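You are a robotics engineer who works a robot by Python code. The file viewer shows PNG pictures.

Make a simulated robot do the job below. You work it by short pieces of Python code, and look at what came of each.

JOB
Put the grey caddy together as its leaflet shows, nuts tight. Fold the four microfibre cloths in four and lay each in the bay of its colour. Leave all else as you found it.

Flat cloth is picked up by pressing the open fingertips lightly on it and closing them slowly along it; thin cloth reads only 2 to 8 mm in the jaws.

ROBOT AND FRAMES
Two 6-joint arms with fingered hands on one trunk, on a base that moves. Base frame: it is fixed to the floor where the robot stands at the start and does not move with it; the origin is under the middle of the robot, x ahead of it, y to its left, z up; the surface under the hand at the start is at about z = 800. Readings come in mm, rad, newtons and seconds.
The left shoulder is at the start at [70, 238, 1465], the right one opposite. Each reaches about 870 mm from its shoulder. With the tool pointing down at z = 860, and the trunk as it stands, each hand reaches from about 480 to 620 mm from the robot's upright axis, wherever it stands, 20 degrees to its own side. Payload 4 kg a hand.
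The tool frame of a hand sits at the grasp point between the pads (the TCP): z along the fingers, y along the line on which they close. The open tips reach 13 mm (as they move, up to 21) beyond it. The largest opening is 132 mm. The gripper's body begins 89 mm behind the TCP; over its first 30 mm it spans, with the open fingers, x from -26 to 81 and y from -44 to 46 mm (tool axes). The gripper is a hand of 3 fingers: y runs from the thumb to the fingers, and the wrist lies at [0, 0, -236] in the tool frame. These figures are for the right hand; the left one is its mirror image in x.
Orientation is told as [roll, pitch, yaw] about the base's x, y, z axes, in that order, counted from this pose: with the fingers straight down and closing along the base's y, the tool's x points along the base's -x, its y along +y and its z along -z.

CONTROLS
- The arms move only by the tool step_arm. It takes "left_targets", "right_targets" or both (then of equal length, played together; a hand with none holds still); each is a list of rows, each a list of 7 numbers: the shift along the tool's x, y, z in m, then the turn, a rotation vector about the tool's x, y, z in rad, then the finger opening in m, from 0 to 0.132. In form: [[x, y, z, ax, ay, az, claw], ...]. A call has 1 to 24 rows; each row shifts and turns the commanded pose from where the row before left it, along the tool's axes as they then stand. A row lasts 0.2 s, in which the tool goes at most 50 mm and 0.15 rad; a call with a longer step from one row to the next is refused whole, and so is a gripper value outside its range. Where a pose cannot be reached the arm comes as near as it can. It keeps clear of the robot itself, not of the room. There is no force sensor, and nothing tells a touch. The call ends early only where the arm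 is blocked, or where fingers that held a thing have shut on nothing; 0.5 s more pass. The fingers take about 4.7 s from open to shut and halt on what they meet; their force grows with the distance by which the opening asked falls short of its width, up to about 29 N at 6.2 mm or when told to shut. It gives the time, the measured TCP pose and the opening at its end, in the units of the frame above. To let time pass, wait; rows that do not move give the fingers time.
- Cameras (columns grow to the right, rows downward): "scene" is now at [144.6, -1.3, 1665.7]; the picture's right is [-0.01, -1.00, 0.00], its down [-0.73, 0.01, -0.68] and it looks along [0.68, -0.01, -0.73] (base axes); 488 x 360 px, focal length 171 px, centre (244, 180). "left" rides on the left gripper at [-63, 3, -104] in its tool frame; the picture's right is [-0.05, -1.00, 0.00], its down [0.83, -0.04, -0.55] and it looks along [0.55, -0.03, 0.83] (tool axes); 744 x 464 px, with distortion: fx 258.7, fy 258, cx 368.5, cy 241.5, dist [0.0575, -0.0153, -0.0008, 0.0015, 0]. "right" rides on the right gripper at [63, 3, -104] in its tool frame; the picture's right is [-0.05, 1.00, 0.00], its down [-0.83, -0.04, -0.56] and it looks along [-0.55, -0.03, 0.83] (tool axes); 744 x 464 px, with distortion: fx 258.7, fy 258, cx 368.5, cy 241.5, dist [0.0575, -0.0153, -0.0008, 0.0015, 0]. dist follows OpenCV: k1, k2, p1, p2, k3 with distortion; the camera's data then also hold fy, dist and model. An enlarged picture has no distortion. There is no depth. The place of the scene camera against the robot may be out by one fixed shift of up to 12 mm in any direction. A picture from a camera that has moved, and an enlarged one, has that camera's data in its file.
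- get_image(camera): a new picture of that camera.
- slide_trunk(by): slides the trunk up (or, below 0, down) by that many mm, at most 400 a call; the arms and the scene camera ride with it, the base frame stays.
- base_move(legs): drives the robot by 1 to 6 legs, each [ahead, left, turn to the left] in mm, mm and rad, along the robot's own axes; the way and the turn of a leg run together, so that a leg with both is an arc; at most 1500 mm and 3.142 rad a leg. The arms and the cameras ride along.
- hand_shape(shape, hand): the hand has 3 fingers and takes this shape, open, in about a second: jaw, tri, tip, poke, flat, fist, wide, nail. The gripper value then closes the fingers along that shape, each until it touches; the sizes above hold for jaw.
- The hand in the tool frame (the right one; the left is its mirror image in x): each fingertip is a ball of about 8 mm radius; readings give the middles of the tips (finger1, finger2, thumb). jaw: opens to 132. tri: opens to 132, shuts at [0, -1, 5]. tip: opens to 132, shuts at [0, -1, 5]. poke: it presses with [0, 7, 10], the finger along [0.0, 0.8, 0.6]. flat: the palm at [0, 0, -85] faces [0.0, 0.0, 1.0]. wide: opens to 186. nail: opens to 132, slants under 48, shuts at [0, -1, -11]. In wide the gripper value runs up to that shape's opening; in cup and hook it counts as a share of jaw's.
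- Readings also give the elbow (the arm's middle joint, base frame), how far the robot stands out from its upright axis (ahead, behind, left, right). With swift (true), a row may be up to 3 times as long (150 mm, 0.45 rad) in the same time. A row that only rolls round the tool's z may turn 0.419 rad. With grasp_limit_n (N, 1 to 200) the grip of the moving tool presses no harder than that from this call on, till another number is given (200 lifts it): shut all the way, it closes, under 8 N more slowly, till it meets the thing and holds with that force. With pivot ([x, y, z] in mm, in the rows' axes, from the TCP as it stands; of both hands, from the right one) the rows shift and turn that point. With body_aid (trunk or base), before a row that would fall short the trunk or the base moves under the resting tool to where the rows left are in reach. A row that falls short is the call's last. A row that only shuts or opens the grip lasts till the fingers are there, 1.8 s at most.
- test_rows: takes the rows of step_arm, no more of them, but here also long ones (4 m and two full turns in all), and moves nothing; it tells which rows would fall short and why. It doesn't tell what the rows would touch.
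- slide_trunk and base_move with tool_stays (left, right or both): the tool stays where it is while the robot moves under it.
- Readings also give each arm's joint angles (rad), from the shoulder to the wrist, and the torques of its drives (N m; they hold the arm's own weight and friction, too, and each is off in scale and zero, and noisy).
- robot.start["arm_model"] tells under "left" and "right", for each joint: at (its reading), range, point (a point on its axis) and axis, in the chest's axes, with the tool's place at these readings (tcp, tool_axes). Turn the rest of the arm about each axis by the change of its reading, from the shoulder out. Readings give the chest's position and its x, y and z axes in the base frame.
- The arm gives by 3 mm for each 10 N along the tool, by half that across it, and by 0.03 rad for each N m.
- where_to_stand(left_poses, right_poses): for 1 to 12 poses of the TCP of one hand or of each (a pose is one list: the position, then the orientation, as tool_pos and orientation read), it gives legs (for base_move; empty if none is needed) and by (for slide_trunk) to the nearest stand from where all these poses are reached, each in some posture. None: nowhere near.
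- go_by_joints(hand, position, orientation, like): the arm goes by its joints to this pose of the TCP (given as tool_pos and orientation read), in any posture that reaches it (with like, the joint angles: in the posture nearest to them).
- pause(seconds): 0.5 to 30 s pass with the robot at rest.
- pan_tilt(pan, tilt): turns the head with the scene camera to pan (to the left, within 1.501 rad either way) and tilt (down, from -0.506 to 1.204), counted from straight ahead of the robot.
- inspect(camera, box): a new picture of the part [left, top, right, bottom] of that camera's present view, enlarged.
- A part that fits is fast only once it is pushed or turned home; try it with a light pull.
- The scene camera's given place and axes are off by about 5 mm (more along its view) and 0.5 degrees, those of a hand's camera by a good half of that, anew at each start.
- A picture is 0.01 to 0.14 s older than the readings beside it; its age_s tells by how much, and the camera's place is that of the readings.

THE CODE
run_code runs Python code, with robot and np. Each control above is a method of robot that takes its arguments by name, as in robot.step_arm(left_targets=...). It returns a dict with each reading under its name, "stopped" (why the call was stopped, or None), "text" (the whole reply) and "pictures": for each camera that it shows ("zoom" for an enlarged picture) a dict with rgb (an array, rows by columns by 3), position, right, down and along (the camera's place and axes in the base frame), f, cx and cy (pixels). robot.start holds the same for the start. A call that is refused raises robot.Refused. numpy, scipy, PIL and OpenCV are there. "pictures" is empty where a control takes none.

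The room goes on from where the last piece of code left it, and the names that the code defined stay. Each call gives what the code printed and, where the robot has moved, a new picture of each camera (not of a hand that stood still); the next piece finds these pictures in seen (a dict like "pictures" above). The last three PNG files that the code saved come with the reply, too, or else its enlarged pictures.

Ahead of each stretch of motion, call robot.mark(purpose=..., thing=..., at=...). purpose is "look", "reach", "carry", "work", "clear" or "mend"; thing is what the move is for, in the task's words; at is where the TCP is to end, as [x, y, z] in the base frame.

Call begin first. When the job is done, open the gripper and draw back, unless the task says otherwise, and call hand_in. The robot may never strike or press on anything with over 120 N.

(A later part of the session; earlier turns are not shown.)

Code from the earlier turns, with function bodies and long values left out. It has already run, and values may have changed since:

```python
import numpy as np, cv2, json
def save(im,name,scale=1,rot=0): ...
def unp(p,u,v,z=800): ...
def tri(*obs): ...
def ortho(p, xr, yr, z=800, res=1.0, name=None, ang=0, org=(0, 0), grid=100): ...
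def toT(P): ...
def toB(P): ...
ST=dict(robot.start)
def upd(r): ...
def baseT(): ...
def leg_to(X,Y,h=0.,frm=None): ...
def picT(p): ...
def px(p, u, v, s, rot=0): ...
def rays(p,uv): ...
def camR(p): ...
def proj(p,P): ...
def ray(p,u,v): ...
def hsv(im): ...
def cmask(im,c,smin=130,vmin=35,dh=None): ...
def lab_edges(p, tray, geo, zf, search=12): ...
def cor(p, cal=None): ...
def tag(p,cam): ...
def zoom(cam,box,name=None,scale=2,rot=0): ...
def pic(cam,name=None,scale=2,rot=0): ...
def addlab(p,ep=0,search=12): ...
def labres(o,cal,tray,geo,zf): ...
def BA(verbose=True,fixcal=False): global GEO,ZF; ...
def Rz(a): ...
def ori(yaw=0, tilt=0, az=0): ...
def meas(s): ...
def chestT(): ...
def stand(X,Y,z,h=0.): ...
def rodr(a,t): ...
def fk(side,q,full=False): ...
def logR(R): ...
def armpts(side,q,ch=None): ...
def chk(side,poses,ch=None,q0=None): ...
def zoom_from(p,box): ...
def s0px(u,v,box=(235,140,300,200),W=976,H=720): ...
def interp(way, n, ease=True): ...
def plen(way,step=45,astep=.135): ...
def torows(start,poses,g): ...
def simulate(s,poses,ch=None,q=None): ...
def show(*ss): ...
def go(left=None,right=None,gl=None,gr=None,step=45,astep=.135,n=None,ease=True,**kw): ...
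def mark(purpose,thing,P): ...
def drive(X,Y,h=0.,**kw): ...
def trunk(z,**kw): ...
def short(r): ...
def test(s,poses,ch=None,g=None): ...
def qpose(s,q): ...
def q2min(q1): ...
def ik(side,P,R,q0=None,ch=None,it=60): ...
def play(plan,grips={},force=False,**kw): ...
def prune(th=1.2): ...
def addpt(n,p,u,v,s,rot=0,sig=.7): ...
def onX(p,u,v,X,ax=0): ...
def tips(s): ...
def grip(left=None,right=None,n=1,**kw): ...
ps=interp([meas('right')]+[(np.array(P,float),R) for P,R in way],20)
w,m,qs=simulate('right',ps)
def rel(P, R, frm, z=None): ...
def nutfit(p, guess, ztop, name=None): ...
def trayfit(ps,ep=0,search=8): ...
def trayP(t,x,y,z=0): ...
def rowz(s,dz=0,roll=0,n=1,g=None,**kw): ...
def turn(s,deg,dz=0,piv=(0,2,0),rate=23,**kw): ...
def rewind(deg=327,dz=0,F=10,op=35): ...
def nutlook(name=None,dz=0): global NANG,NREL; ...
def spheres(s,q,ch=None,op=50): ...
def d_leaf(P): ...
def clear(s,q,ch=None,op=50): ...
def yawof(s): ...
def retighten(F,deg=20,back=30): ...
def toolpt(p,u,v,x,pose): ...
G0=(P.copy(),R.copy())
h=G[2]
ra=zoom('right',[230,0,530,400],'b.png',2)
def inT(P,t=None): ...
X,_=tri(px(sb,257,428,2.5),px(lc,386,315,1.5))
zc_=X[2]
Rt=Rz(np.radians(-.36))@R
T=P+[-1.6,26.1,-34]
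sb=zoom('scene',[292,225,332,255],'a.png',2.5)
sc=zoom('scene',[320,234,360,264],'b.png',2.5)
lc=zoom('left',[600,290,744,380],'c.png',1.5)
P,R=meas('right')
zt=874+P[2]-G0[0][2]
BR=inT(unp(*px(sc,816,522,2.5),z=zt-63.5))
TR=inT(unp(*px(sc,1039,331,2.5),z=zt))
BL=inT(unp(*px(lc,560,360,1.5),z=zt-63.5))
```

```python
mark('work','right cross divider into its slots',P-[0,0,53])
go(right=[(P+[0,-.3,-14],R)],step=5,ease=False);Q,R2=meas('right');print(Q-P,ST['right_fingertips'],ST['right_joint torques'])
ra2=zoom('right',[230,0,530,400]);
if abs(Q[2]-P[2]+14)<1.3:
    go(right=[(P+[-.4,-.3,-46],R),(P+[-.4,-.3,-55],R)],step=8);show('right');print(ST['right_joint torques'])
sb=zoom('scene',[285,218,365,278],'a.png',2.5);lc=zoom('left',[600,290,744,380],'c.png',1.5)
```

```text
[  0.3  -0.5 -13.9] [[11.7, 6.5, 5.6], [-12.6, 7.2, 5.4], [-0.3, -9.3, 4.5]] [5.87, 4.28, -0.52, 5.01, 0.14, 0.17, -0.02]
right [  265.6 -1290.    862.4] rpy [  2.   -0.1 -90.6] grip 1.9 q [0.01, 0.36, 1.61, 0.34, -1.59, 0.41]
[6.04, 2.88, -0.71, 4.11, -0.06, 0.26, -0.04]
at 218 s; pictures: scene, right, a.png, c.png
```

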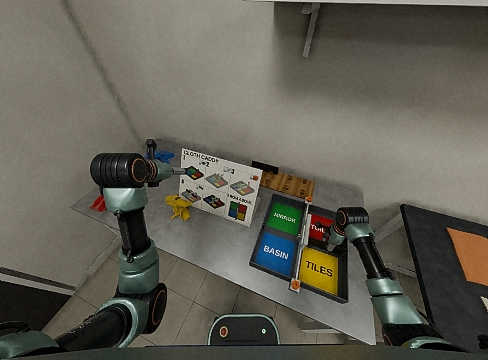

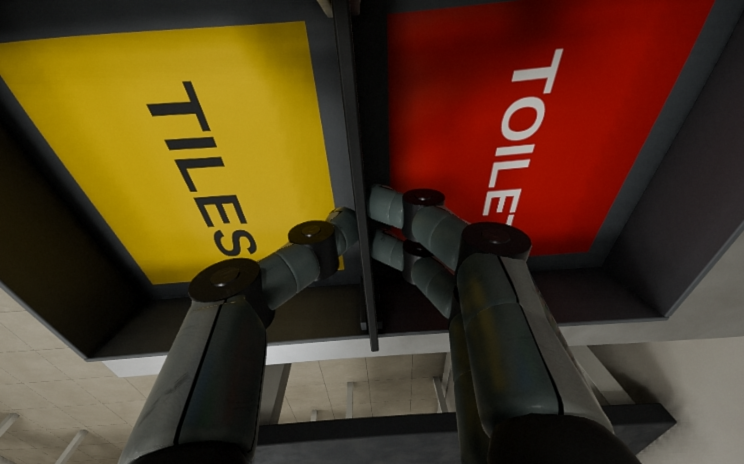

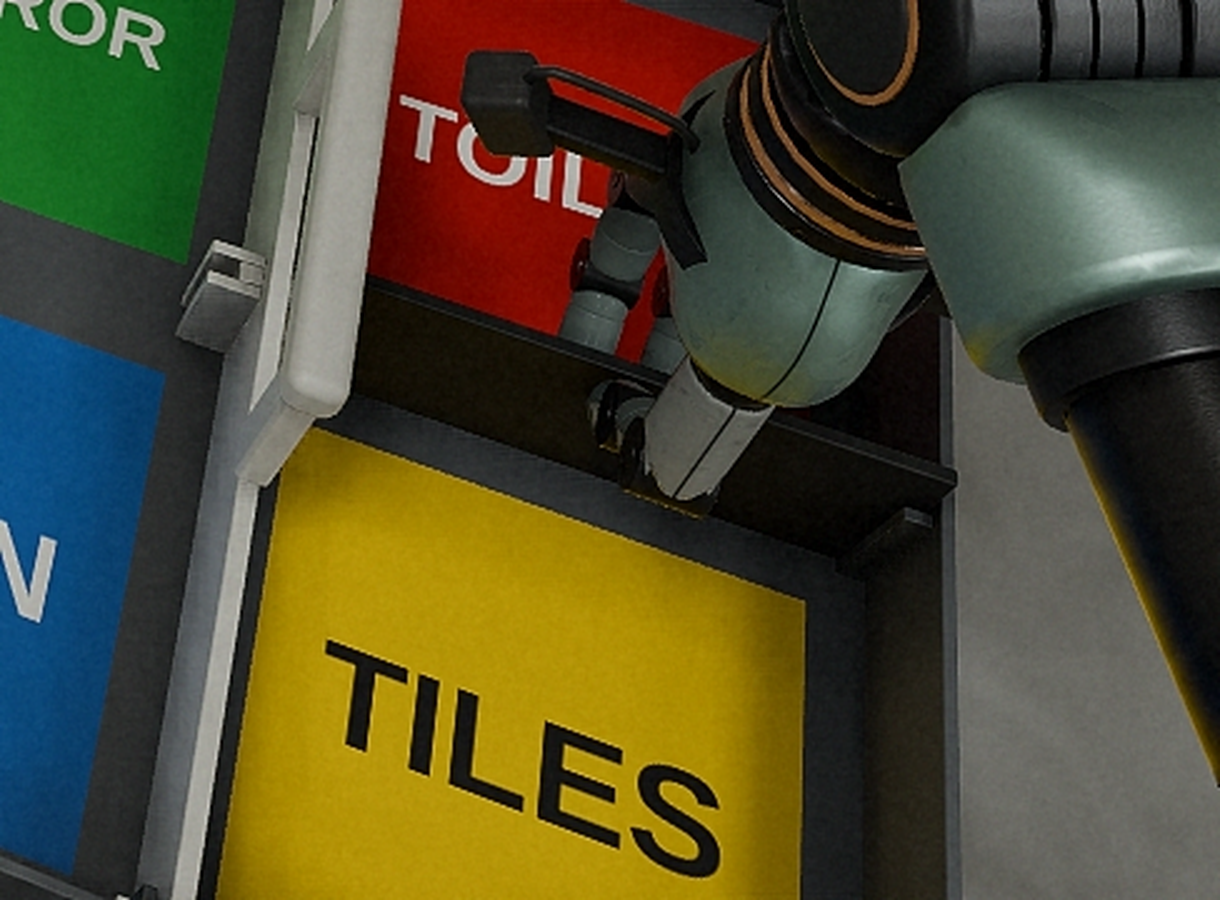

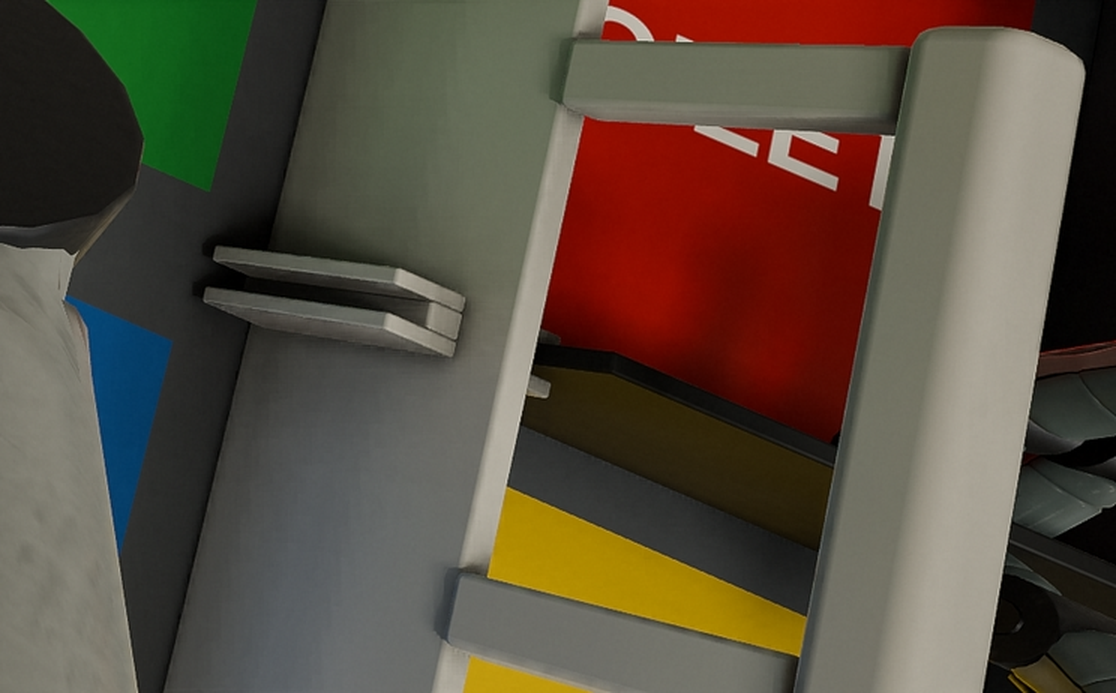

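```python
def divtop():
    p=zoom('scene',[320,234,360,264]);q=zoom('right',[340,310,410,370]);return p,q
rowz('right',4,n=2,grasp_limit_n=20);show('right');print(ST['right_joint torques']);pa,qa=divtop()
rowz('right',-8,n=3);show('right');print(ST['right_joint torques']);pb,qb=divtop()
save(np.hstack([pa['rgb'],pb['rgb']]),'a.png',1.5)
```

```text
right [  265.6 -1289.9   861.5] rpy [  2.1  -0.2 -90.6] grip 2.1 q [0.02, 0.36, 1.61, 0.34, -1.59, 0.4]
[4.94, 2.37, -0.21, 2.95, 0.04, 0.83, -0.01]
right [  265.7 -1290.1   864.7] rpy [  1.9  -0.1 -90.6] grip 2.1 q [0.01, 0.36, 1.62, 0.35, -1.6, 0.41]
[6.22, 4.08, -0.56, 5.72, 0.06, 0.19, 0.05]
at 219 s; pictures: scene, a.png
```

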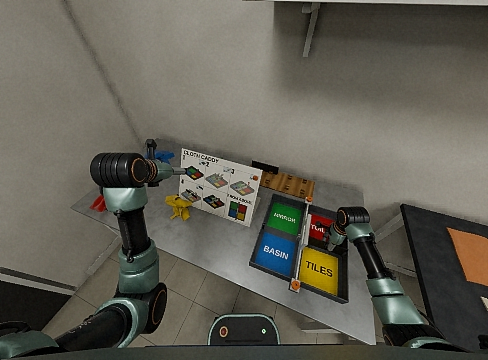

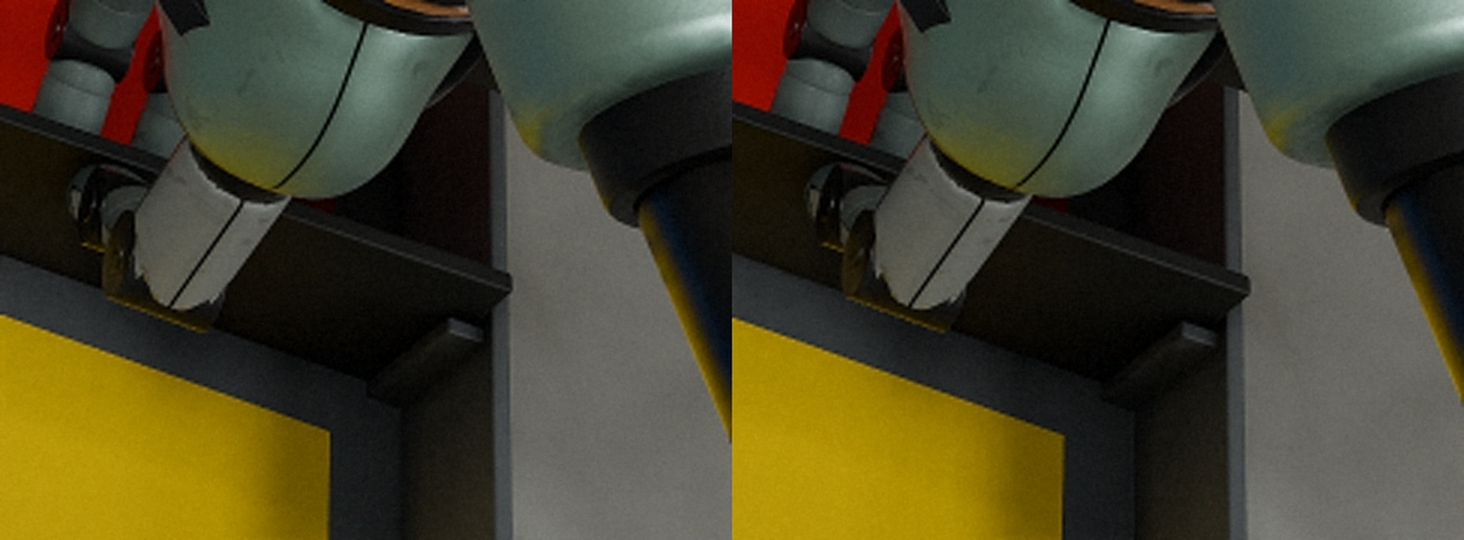

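```python
rowz('right',4.5,n=2);show('right')
mark('clear','right cross divider',(266,-1290,965))
grip(right=22)
best=[]
for X in(-70,-55,-45):
  for Y in(-860,-820,-780):
    for z in(1410,1430):
        ch=stand(X,Y,z,np.radians(22));q,e,m=ik('right',(638,-901.4,869),ori(-90.6,2),[.6,.2,0,.8,.2,-1.4,.2],ch)
        if e<.5: best.append((X,Y,z,round(q[3],2),round(m,2),clear('right',q,ch,20)))
for b in best:print(b)
```

```text
right [  265.6 -1289.9   862. ] rpy [  2.   -0.1 -90.6] grip 2.1 q [0.01, 0.36, 1.61, 0.34, -1.59, 0.4]
(-70, -820, 1410, np.float64(0.23), 0.15, 'leaflet 79 (fore210) wall -6 (finger)')
(-70, -780, 1410, np.float64(0.46), 0.38, 'leaflet 55 (fore225) wall -6 (finger)')
(-55, -860, 1410, np.float64(0.42), 0.34, 'leaflet 62 (fore225) wall -6 (finger)')
(-55, -820, 1410, np.float64(0.59), 0.44, 'leaflet 43 (fore225) wall -6 (finger)')
(-55, -820, 1430, np.float64(0.38), 0.3, 'leaflet 72 (fore210) wall -6 (finger)')
(-55, -780, 1410, np.float64(0.68), 0.5, 'leaflet 34 (fore240) wall -6 (finger)')
(-55, -780, 1430, np.float64(0.52), 0.44, 'leaflet 57 (fore225) wall -6 (finger)')
(-45, -860, 1410, np.float64(0.59), 0.37, 'leaflet 46 (fore225) wall -6 (finger)')
(-45, -860, 1430, np.float64(0.38), 0.3, 'leaflet 74 (fore210) wall -6 (finger)')
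(-45, -820, 1410, np.float64(0.71), 0.42, 'leaflet 32 (fore240) wall -6 (finger)')
(-45, -820, 1430, np.float64(0.56), 0.43, 'leaflet 54 (fore225) wall -6 (finger)')
(-45, -780, 1410, np.float64(0.78), 0.48, 'leaflet 24 (fore240) wall -6 (finger)')
(-45, -780, 1430, np.float64(0.65), 0.48, 'leaflet 44 (fore225) wall -6 (finger)')
at 221 s; pictures: scene, right
```

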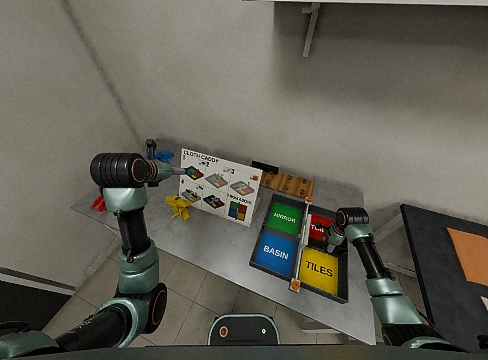

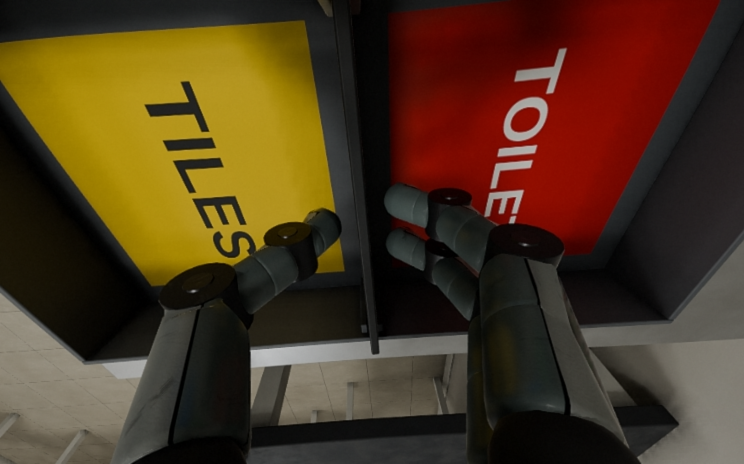

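```python
def spheres(s,q,ch=None,op=50):
    c,Rc=ch or chestT();p,R,pts,ax=fk(s,q,True);S=[]
    for t in np.linspace(.2,1,6): S.append((pts[1]+(pts[3]-pts[1])*t,48 if t<1 else 58,'upper'))
    u=(pts[5]-pts[4]);L=np.linalg.norm(u);u/=L
    for d in np.arange(0,300,15): S.append((pts[5]-u*d,45 if d<75 else 30 if d<190 else 42,'fore%d'%d))
    for z,r in((-190,38),(-150,40),(-115,34)): S.append((p+R@[0,0,z],r,'wrist'))
    sx=1 if s=='right' else -1
    S.append((p+R@[sx*68,3,-110],20,'cam'))
    for sg in(1,-1):
        for x in((-12,12) if sg>0 else(0,)):
            for y,z,r in((32,-95,13),(40+op*.24,-46,11),(25+op*.37,-17,9),(8+op/2,5,8)): S.append((p+R@[x,sg*y,z],r,'finger'))
    return [(c+Rc@a,r,n) for a,r,n in S]
Hs=(-60,-850,np.radians(22));P,R=meas('right');T,Rt=rel((570,-960,975),ori(-90.6,2),Hs);print(T)
mark('reach','left cross divider',(638,-901,870))
go(right=[(P+[0,0,40],R),(P+[10,0,100],R),(T,Rt)],step=35)
drive(*Hs)
go(right=[((618,-912,940),ori(-90.6,2)),((631,-901.4,905),ori(-90.6,2))],step=30)
show('right');print(clear('right',ST['right_joint angles'],op=22))
ra=zoom('right',[250,0,520,340],'a.png',2);s1=zoom('scene',[275,185,355,245],'b.png',2)
```

```text
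[  366.8 -1224.8   975. ]
base [-61.708, -849.151, 0.378]
right [ 629.6 -904.3  906. ] rpy [  2.3   0.3 -90.6] grip 22.7 q [0.69, 0.12, 0.84, 0.09, -1.5, 0.31]
leaflet 44 (fore225) wall 19 (finger)
at 227 s; pictures: scene, right, left, a.png, b.png
```

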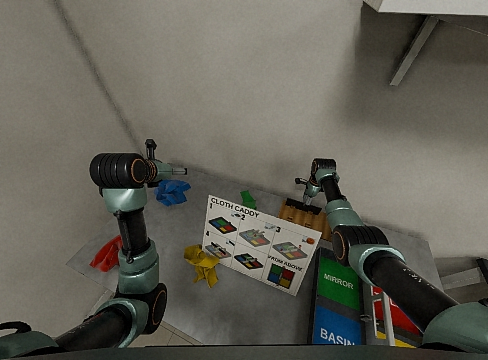

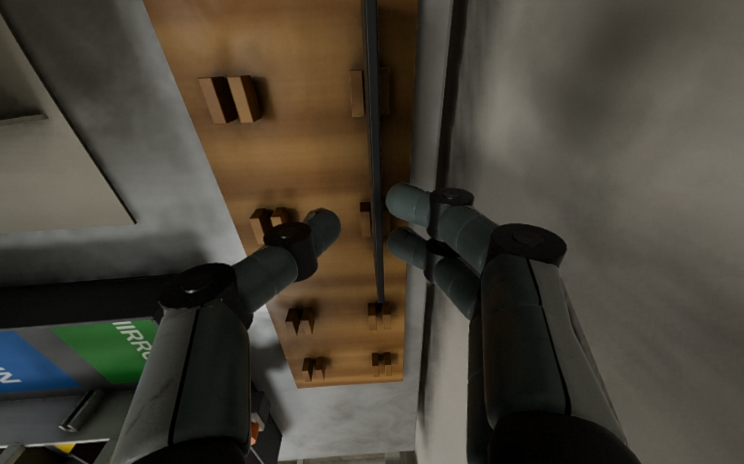

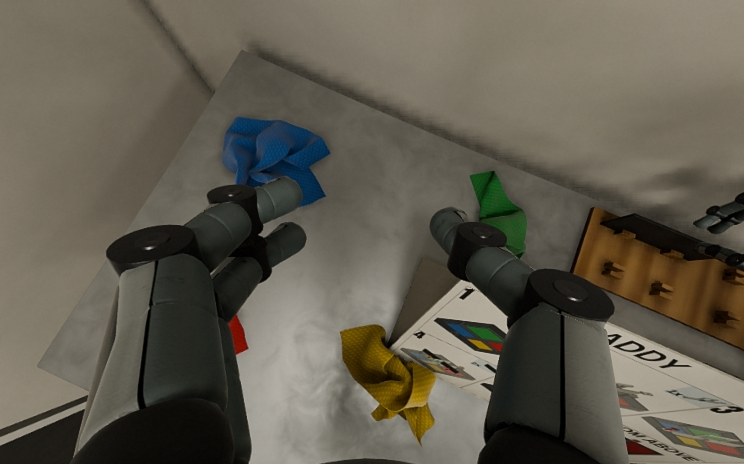

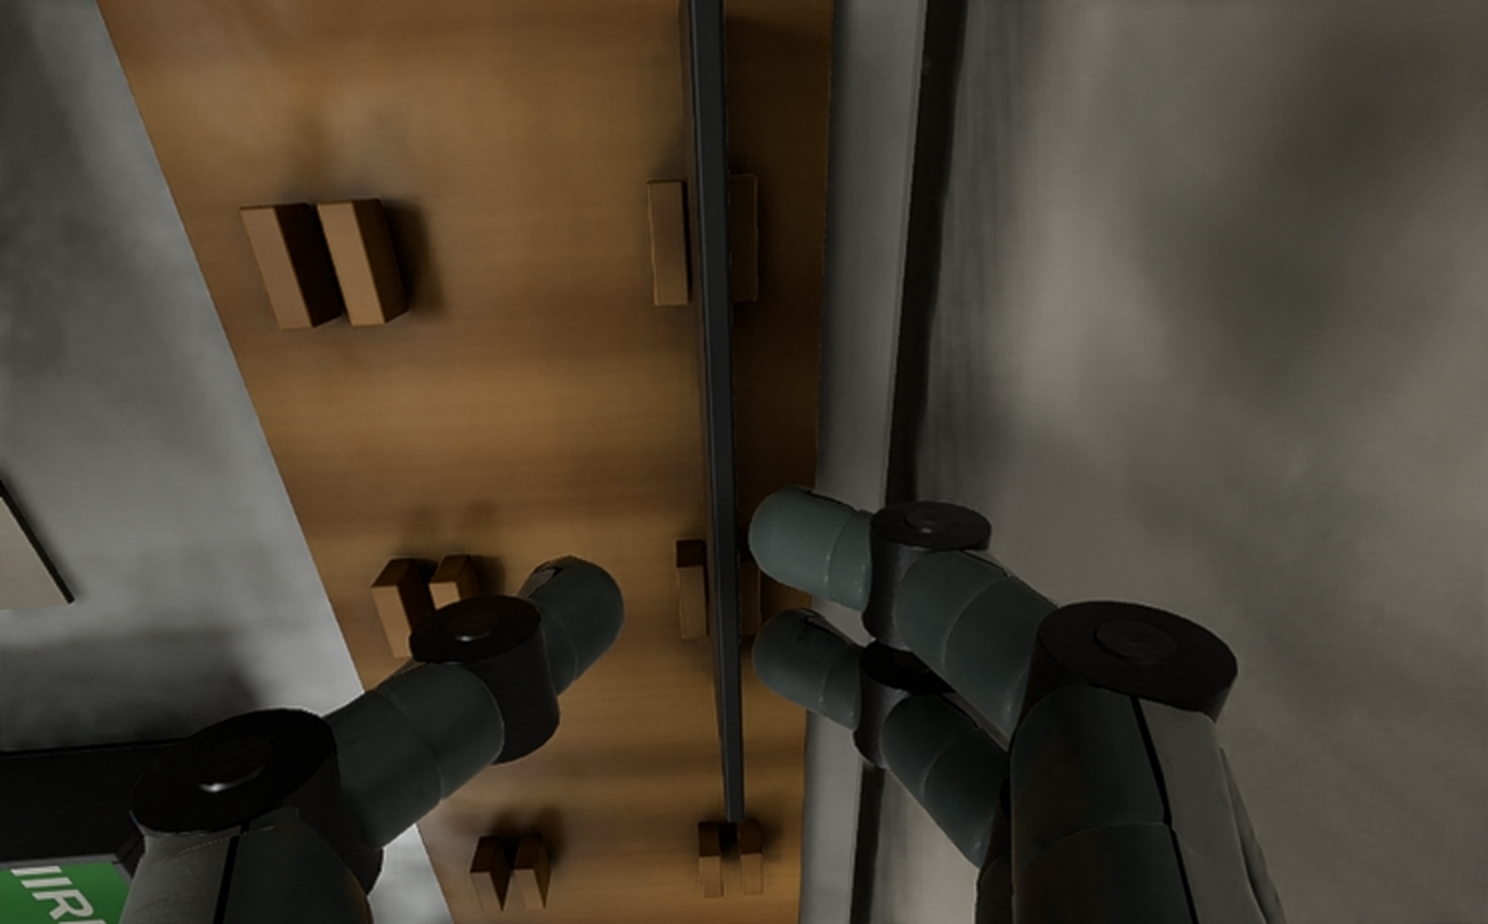

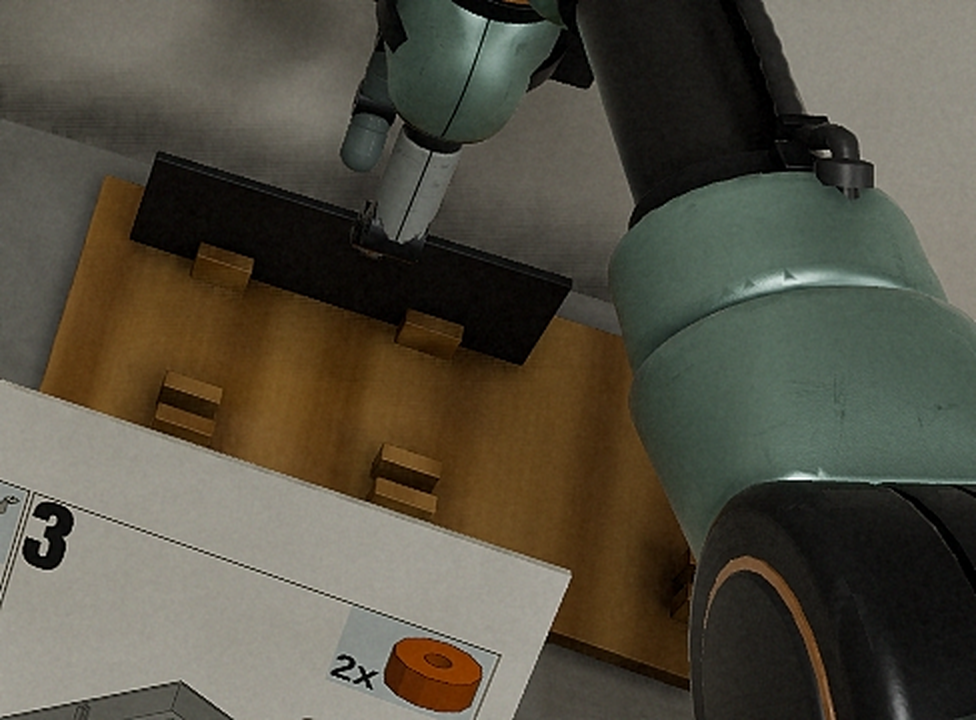

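```python
E=[unp(*px(ra,*uv,2),z=874) for uv in[(693,10),(722,10),(727,820),(744,820)]];print(E)
e1,e2=unp(*px(s1,158,154,2),z=874),unp(*px(s1,572,283,2),z=874);print(e1,e2)
a=(E[0]+E[1])/2;b=(E[2]+E[3])/2;Yc=(e1[1]+e2[1])/2;Xc=np.interp(Yc,[b[1],a[1]],[b[0],a[0]]);yw=-90-np.degrees(np.arctan2(a[0]-b[0],a[1]-b[1]));print(Xc,Yc,yw)
assert abs(Xc-638)<2.5 and abs(Yc+901.4)<2.5
Rg=ori(yw,2,0)
go(right=[((Xc+.3,Yc,888),Rg),((Xc+.3,Yc,869.5),Rg)],gr=18,step=12)
grip(right=0,grasp_limit_n=12);show('right');print(ST['right_fingertips'])
P,R=meas('right');G0=(P.copy(),R.copy())
assert .5<ST['right_grip_width']<4
mark('carry','left cross divider',(266,-1075,950))
ps=[(P+[0,0,z],R) for z in(8,18,32,55,72)]+[((P[0]-15,P[1]-8,949),R),((P[0]-45,P[1]-35,951),R),((P[0]-70,P[1]-60,951),R)]
w,m,qs=simulate('right',ps);print([clear('right',q,op=0) for q in qs[3:]])
play({'right':ps});P,R=meas('right');b=baseT();h=b[2]
Y1=b[1]-1076-P[1];X2=b[0]+266-P[0];print(Y1,X2)
r=upd(robot.base_move(legs=[leg_to(b[0]-40,Y1,h),leg_to(X2,Y1,h,frm=(b[0]-40,Y1,h))]));print(baseT());show('right')
s1=zoom('scene',[255,185,365,275],'a.png',3);ra=zoom('right',[230,0,530,400],'b.png',2)
```

```text
[array([ 636.9, -824. ,  874. ]), array([ 641. , -824.2,  874. ]), array([ 635. , -985.7,  874. ]), array([ 639.5, -986.1,  874. ])]
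[ 639.3 -814.5  874. ] [ 637.4 -986.3  874. ]
638.137472667096 -900.4227186697872 -90.61461794142475
right [ 638.7 -900.1  869.6] rpy [  1.7   0.1 -90.6] grip 0.2 q [0.83, 0.11, 0.48, 0.07, -1.28, 0.29]
[[11.9, 7.8, 5.8], [-11.6, 7.4, 5.4], [0.8, -8.4, 4.3]]
Traceback (most recent call last):
  File "code88", line 10, in <module>
    assert .5<ST['right_grip_width']<4
           ^^^^^^^^^^^^^^^^^^^^^^^^^^^
AssertionError
at 230 s; pictures: scene, right
```

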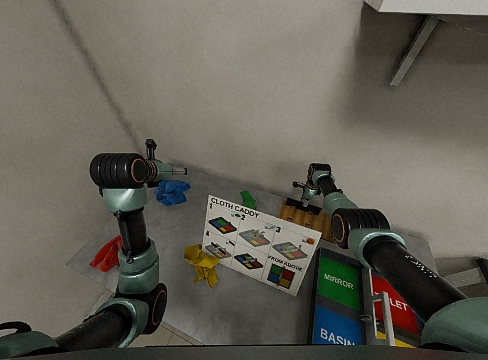

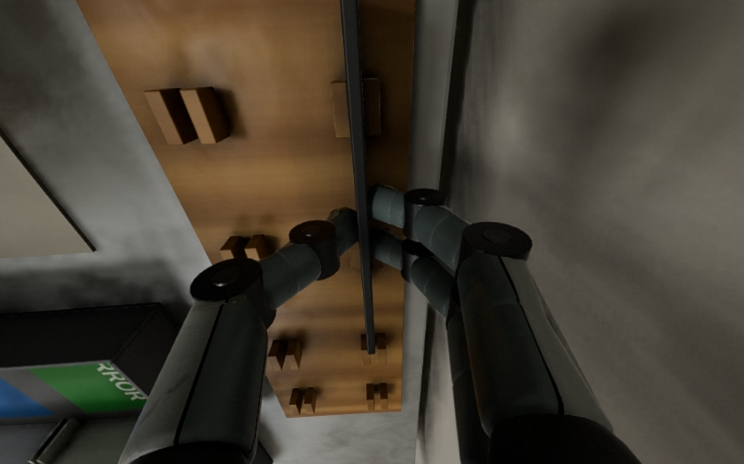

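```python
mark('carry','left cross divider',(266,-1075,950))
ps=[(P+[0,0,z],R) for z in(8,18,32,55,72)]+[((P[0]-15,P[1]-8,949),R),((P[0]-45,P[1]-35,951),R),((P[0]-70,P[1]-60,951),R)]
w,m,qs=simulate('right',ps);print([clear('right',q,op=0) for q in qs[3:]])
play({'right':ps});P,R=meas('right');b=baseT();h=b[2];print(ST['right_fingertips'])
assert ST['right_fingertips'][0][1]-ST['right_fingertips'][2][1]>12
Y1=b[1]-1076-P[1];X2=b[0]+266-P[0];print(Y1,X2)
r=upd(robot.base_move(legs=[leg_to(b[0]-40,Y1,h),leg_to(X2,Y1,h,frm=(b[0]-40,Y1,h))]));print(baseT());show('right')
s1=zoom('scene',[255,185,365,275],'a.png',3);ra=zoom('right',[230,0,530,400],'b.png',2)
```

```text
['leaflet 59 (fore240) wall 12 (finger)', 'leaflet 62 (fore240) wall 12 (finger)', 'leaflet 53 (fore240) wall 27 (finger)', 'leaflet 51 (fore210) wall 57 (finger)', 'leaflet 62 (fore195) wall 82 (finger)']
[[11.9, 7.8, 5.8], [-11.6, 7.4, 5.4], [0.8, -8.4, 4.3]]
-963.5234579420953 -363.7131390456262
[-362.2 -965.9    0.4]
right [  267.1 -1072.5   952.1] rpy [  1.8  -0.2 -90.4] grip 0.2 q [0.41, 0.24, 1.42, 0.22, -1.8, 0.35]
at 236 s; pictures: scene, right, left, a.png, b.png
```

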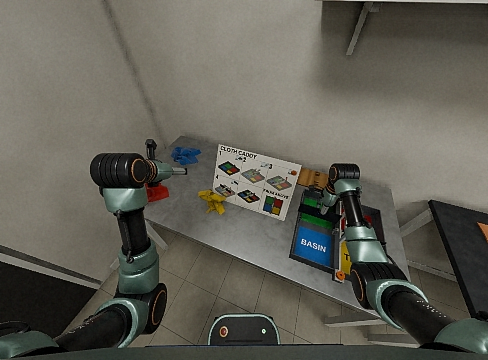

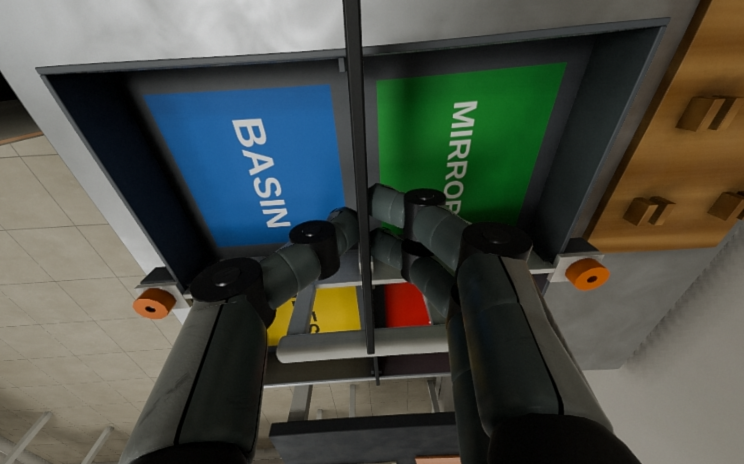

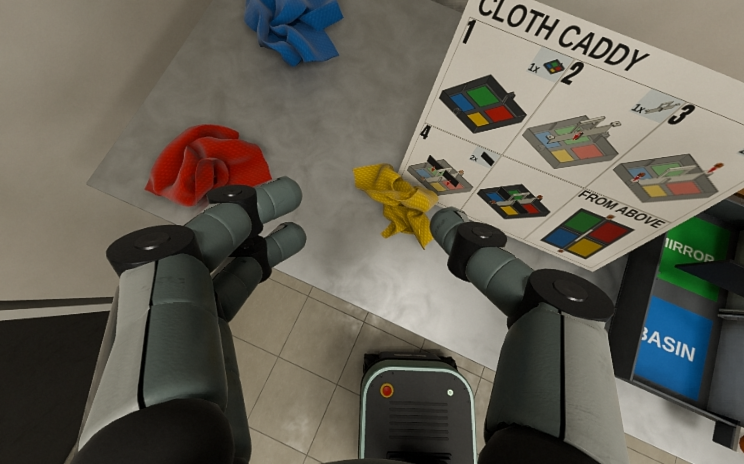

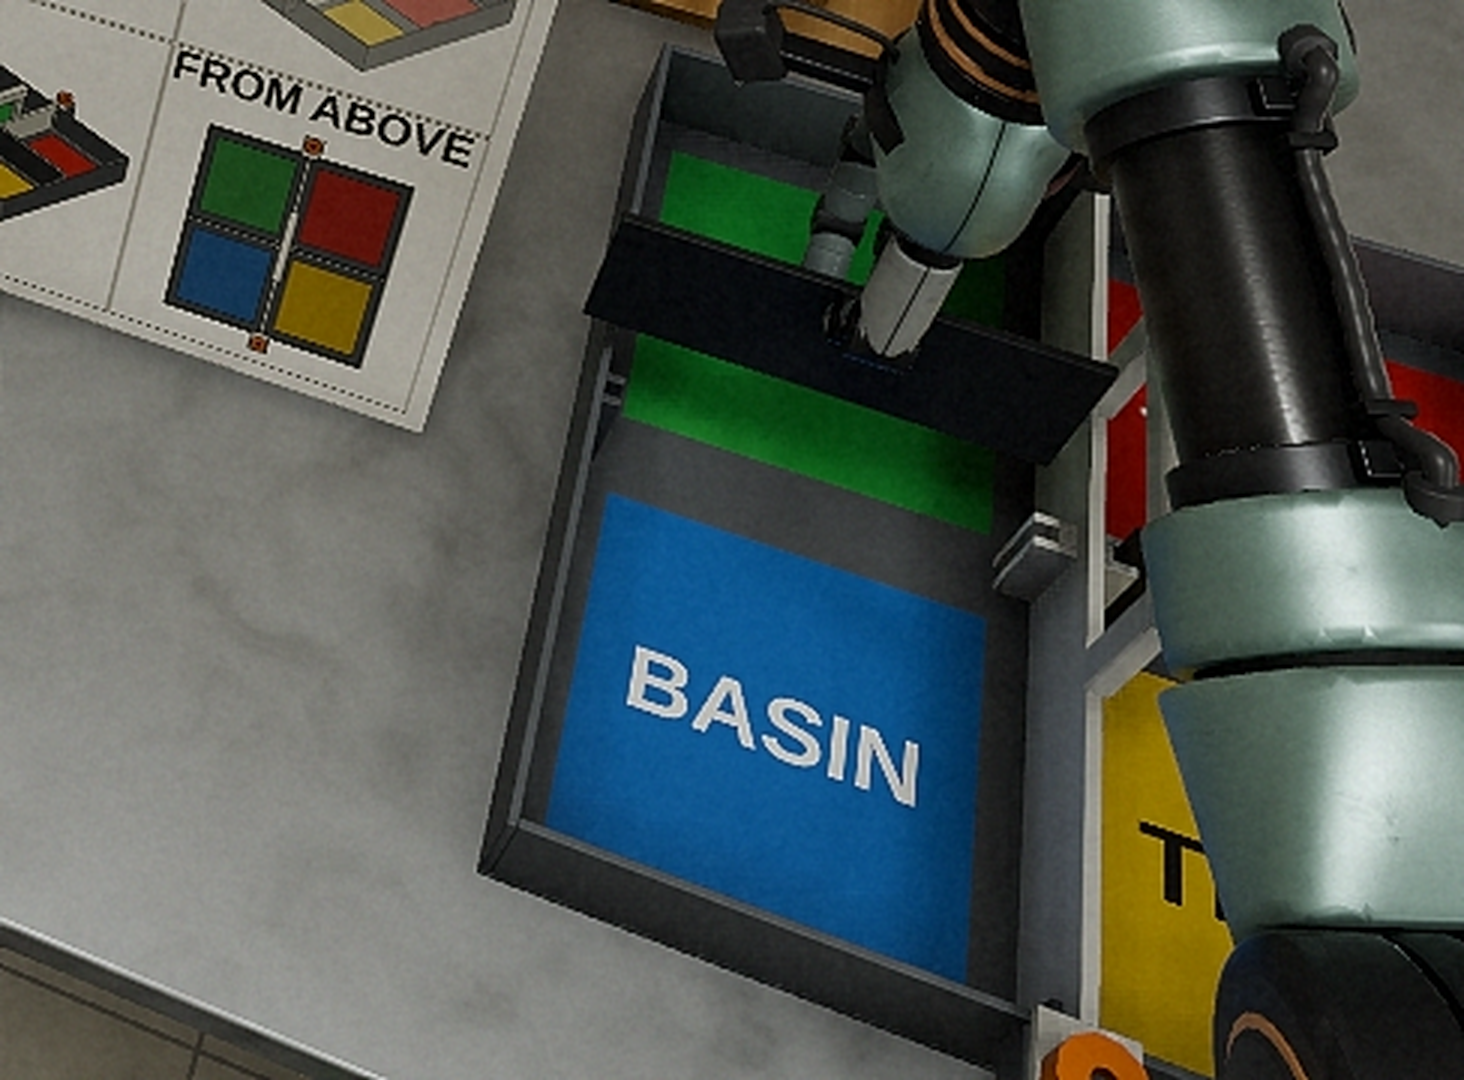

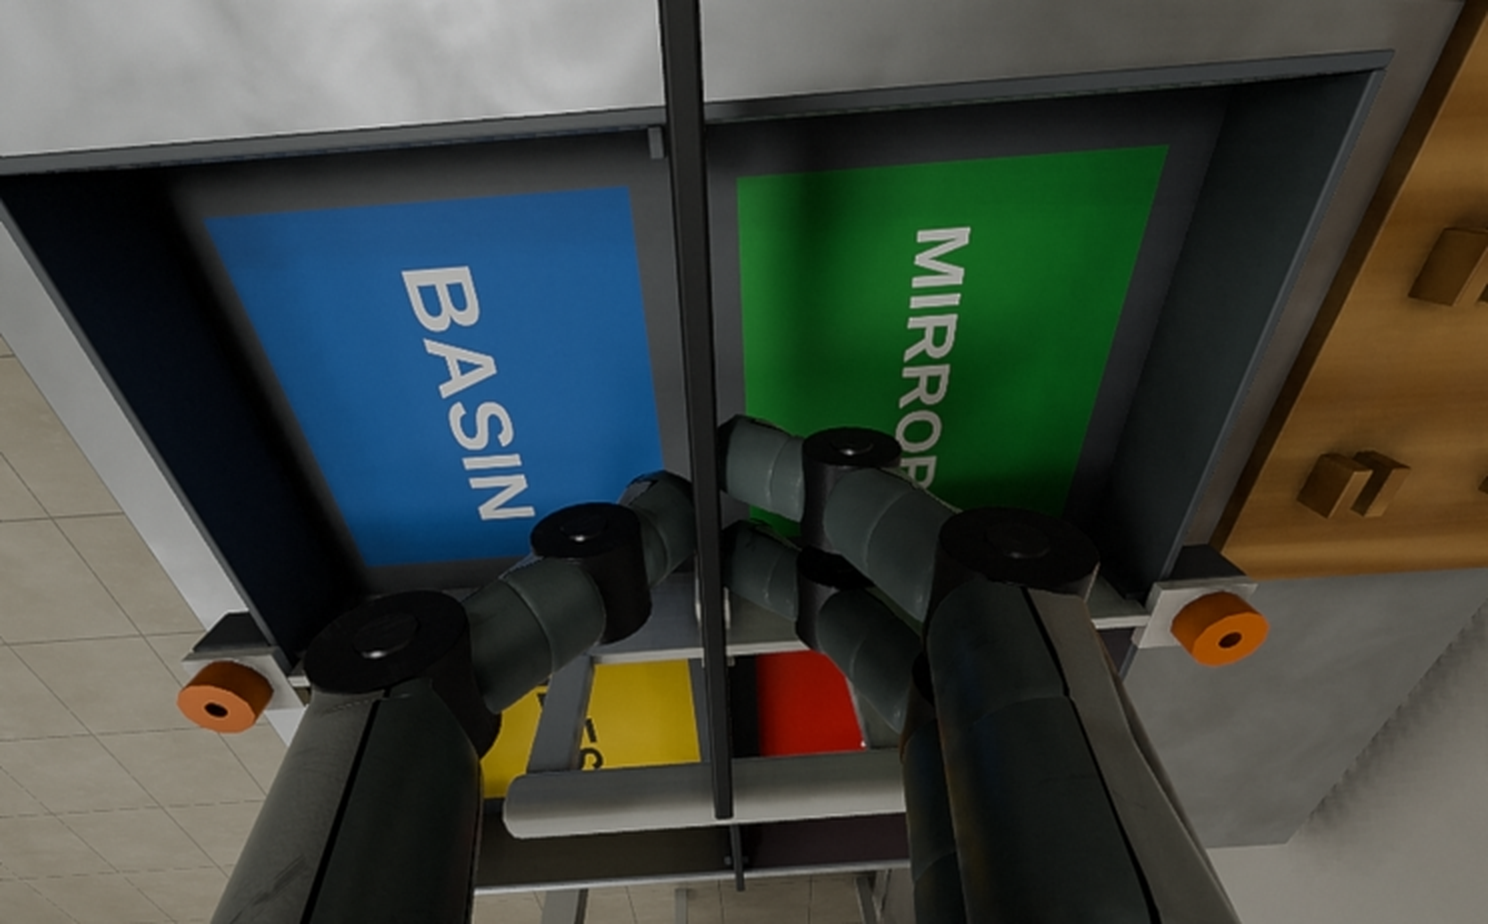

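```python
t=trayfit([s1],4);t2=trayfit([ra],4)
P,R=meas('right');zt=874+P[2]-G0[0][2]
TL,TR,BL,BR=[inT(unp(*px(s1,*uv,3),z=z),t) for uv,z in(((625,216),zt),((1117,370),zt),((585,314),zt-63.5),((1048,465),zt-63.5))];print(TL,TR,BL,BR)
h1,h2=inT(unp(*px(ra,679,5,2),z=zt),t2),inT(unp(*px(ra,724,817,2),z=zt),t2);print('hand cam',h1,h2,'rib',inT(unp(*px(ra,657,157,2),z=850),t2))
print('scene ribs',[inT(unp(*px(s1,*uv,3),z=850),t).round(1) for uv in((625,380),(620,400),(1036,517),(1032,537))])
```

```text
trayfit [264.9514, -1189.8661, 0.0058] n 79 med 0.16
trayfit [265.2282, -1190.2695, 0.0058] n 75 med 0.14
[  5.1 202.7 956.5] [  2.9  30.8 956.5] [  1.6 202.  893. ] [ -0.6  29.5 893. ]
hand cam [  4.9 193.4 956.5] [  0.6  29.5 956.5] rib [ -5.3 176.7 850. ]
scene ribs [array([  6.3, 176.5, 850. ]), array([ -3.7, 177. , 850. ]), array([  4.1,  17.7, 850. ]), array([ -5.2,  18.8, 850. ])]
at 236 s; pictures: none, as the robot has not moved
```

```python
Rt=Rz(np.radians(.85))@R;T=P+[-2.8,-18.4,-(893-857.5)]
mark('carry','left cross divider into its slots',T)
go(right=[(P+[-2,-13,-10],Rt),(T+[0,1,10],Rt),(T,Rt)],step=10)
show('right');print(T)
sb=zoom('scene',[290,205,320,228],'a.png',2.5);sc=zoom('scene',[320,213,350,236],'b.png',2.5);rb=zoom('right',[270,0,470,380],'c.png',2)
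```

```text
right [  265.9 -1090.7   916.1] rpy [  1.7  -0.2 -89.6] grip 0.2 q [0.37, 0.27, 1.35, 0.24, -1.7, 0.32]
[  264.3 -1090.9   916.6]
at 238 s; pictures: scene, right, a.png, b.png, c.png
```

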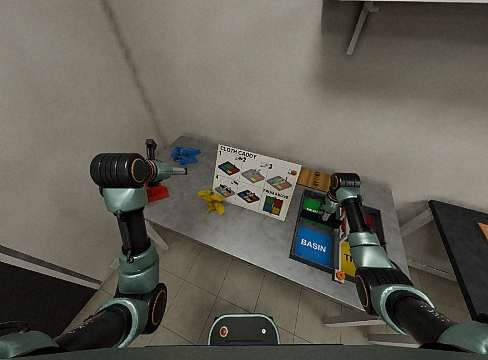

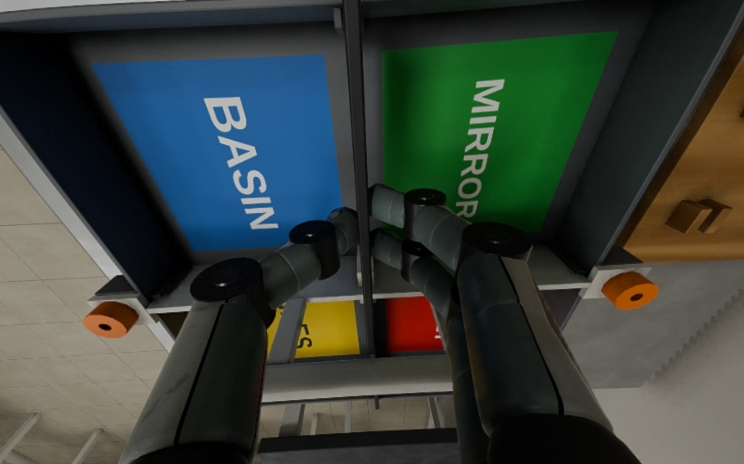

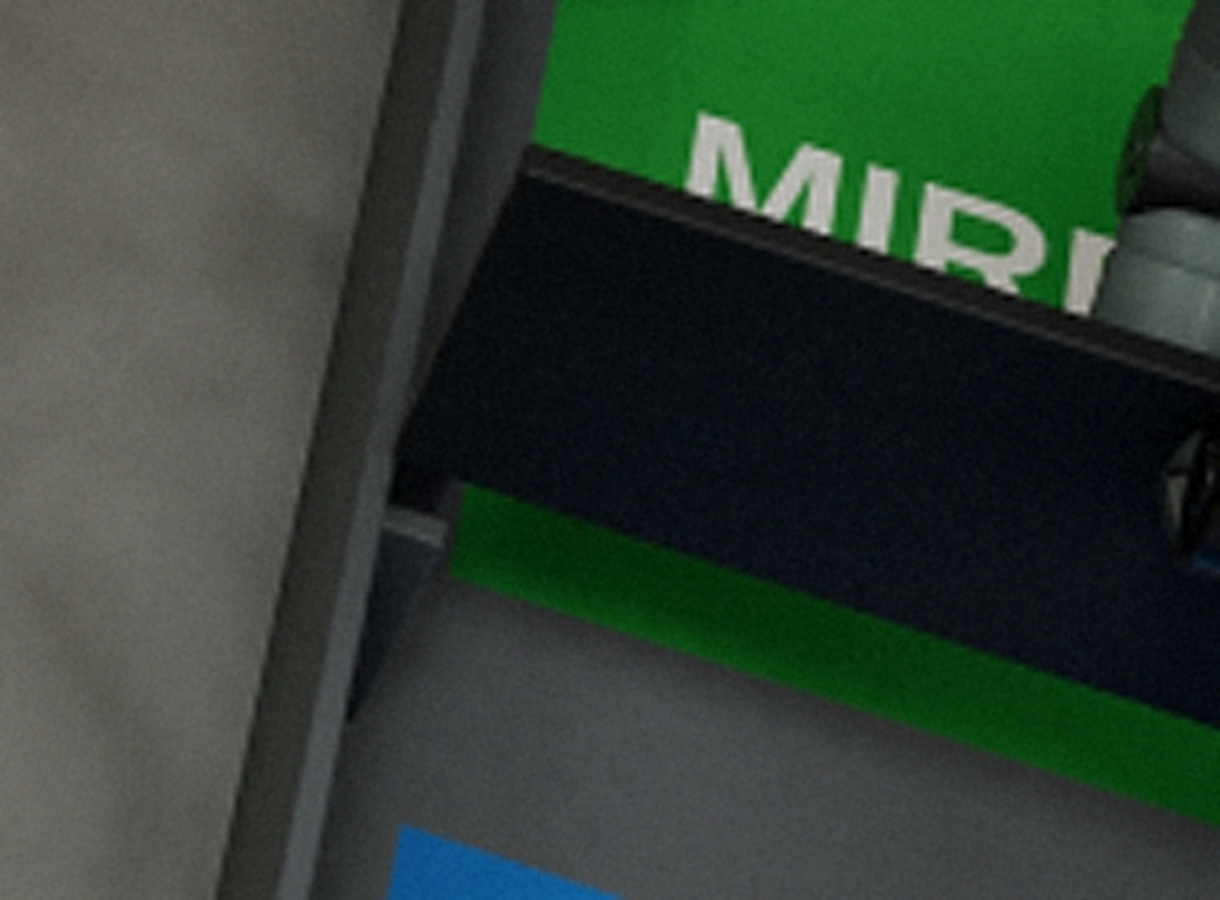

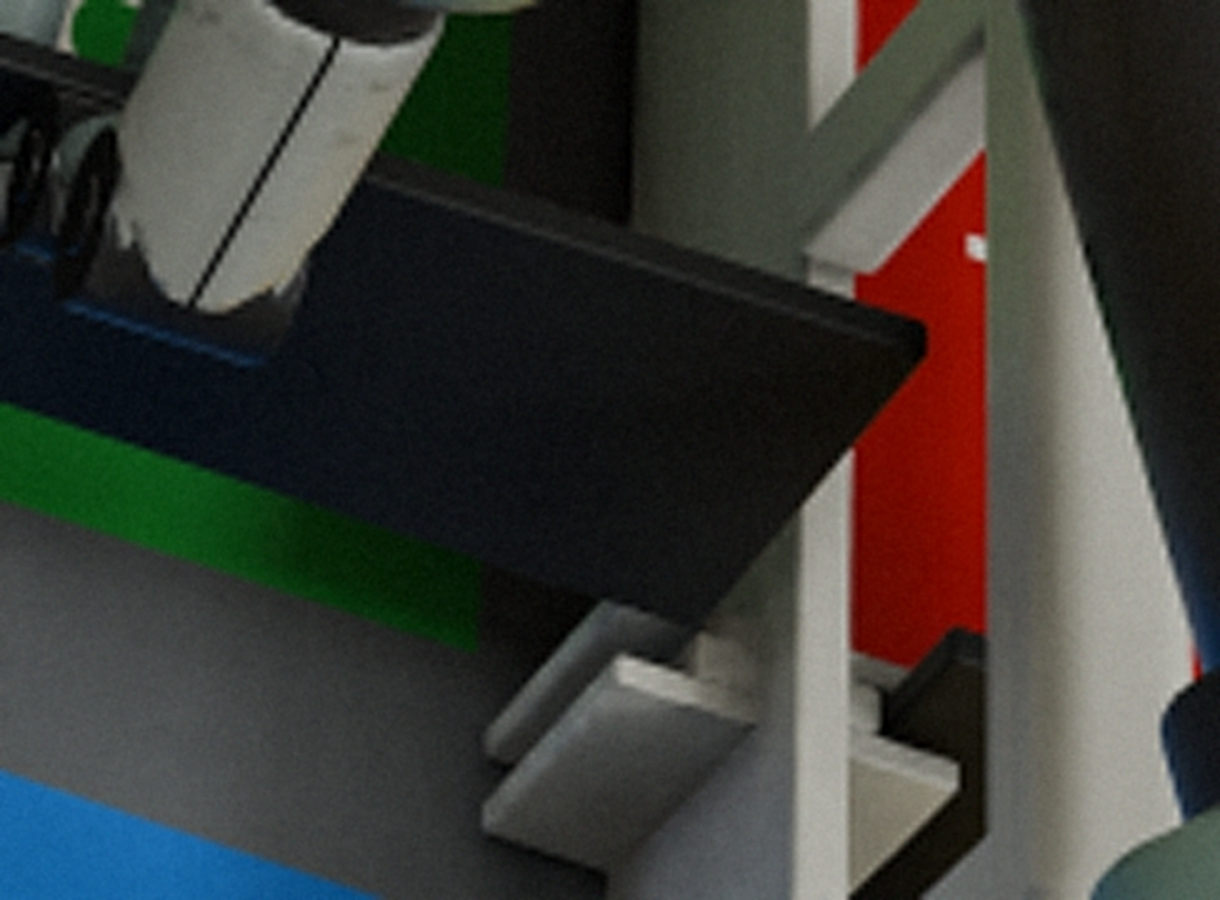

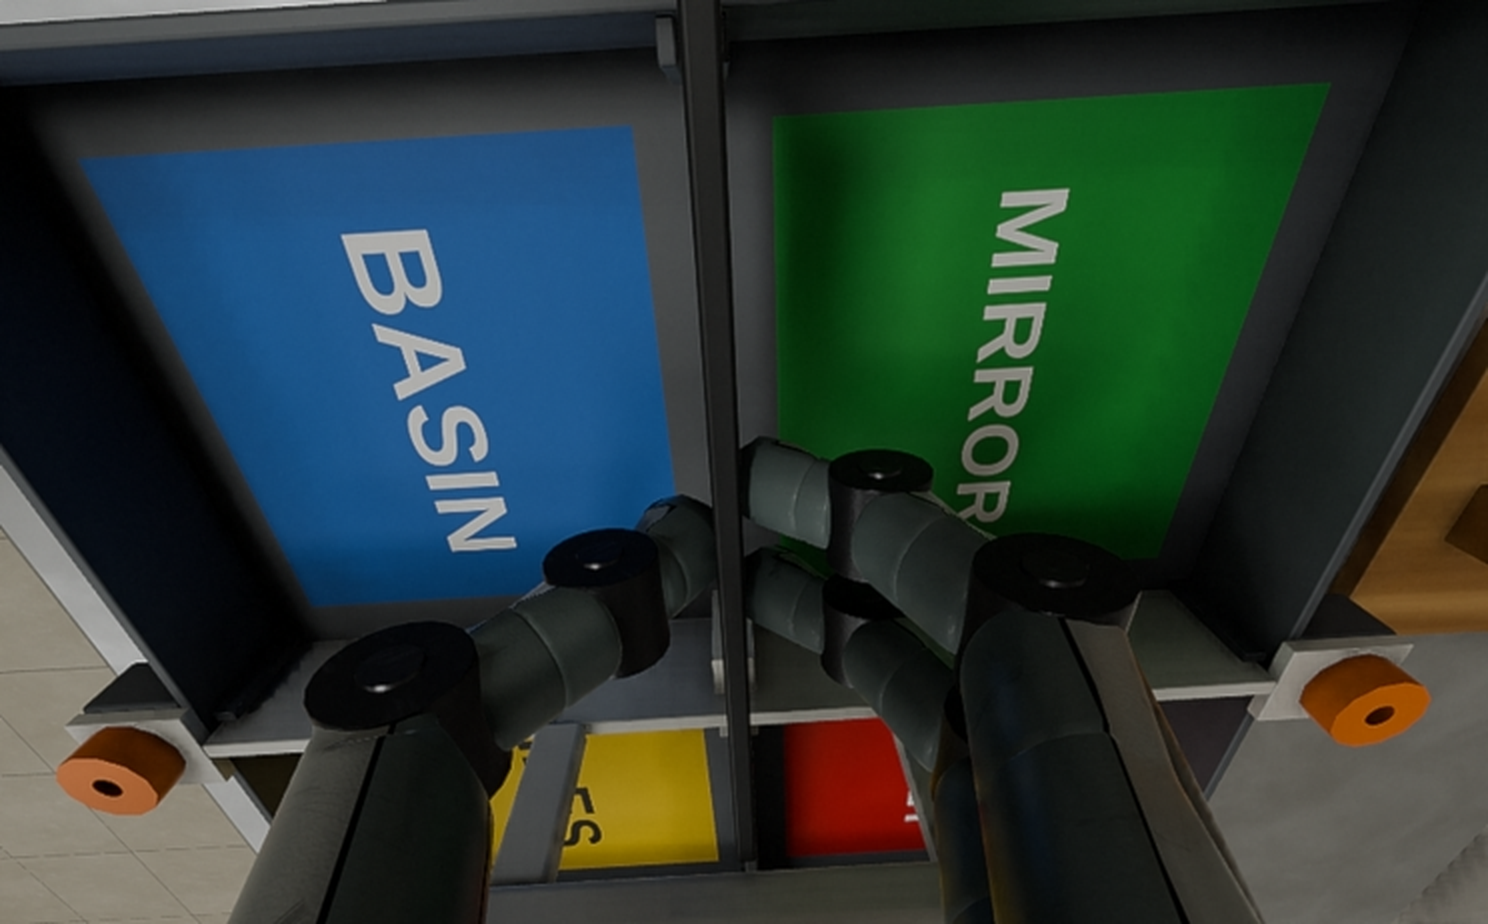

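```python
P,R=meas('right');zt=874+P[2]-G0[0][2];f=lambda p,uv,z,s=2.5,tt=t: inT(unp(*px(p,*uv,s),z=z),tt).round(1)
print('TL',f(sb,(527,160),zt),'BL front',f(sb,(398,462),zt-63.5),'rib',f(sb,(440,535),850),'wall inner',f(sb,(388,480),854))
print('TR',f(sc,(926,336),zt),'BR front',f(sc,(695,628),zt-63.5),'rib',f(sc,(620,668),850),'stop',f(sc,(697,660),850))
t2=trayfit([rb],4)
print('hand top',f(rb,(699,5),zt,2,t2),f(rb,(746,868),zt,2,t2),'rib',f(rb,(667,55),850,2,t2),'channel outer',f(rb,(713,675),850,2,t2),f(rb,(755,675),850,2,t2))
```

```text
TL [  2.3 185.2 920.5] BL front [ -1.6 184.3 857. ] rib [ -5.4 176.8 850. ] wall inner [ -2.6 184.7 854. ]
TR [  2.2  12.5 920.5] BR front [ -2.2  12.3 857. ] rib [ -6.3  17.9 850. ] stop [ -1.8   9.4 850. ]
trayfit [264.9749, -1190.5455, 0.0061] n 82 med 0.15
hand top [  2.7 175.5 920.5] [  0.3   7.7 920.5] rib [ -5.2 178.  850. ] channel outer [ -8.4  11.  850. ] [  6.1   9.9 850. ]
at 238 s; pictures: none, as the robot has not moved
```

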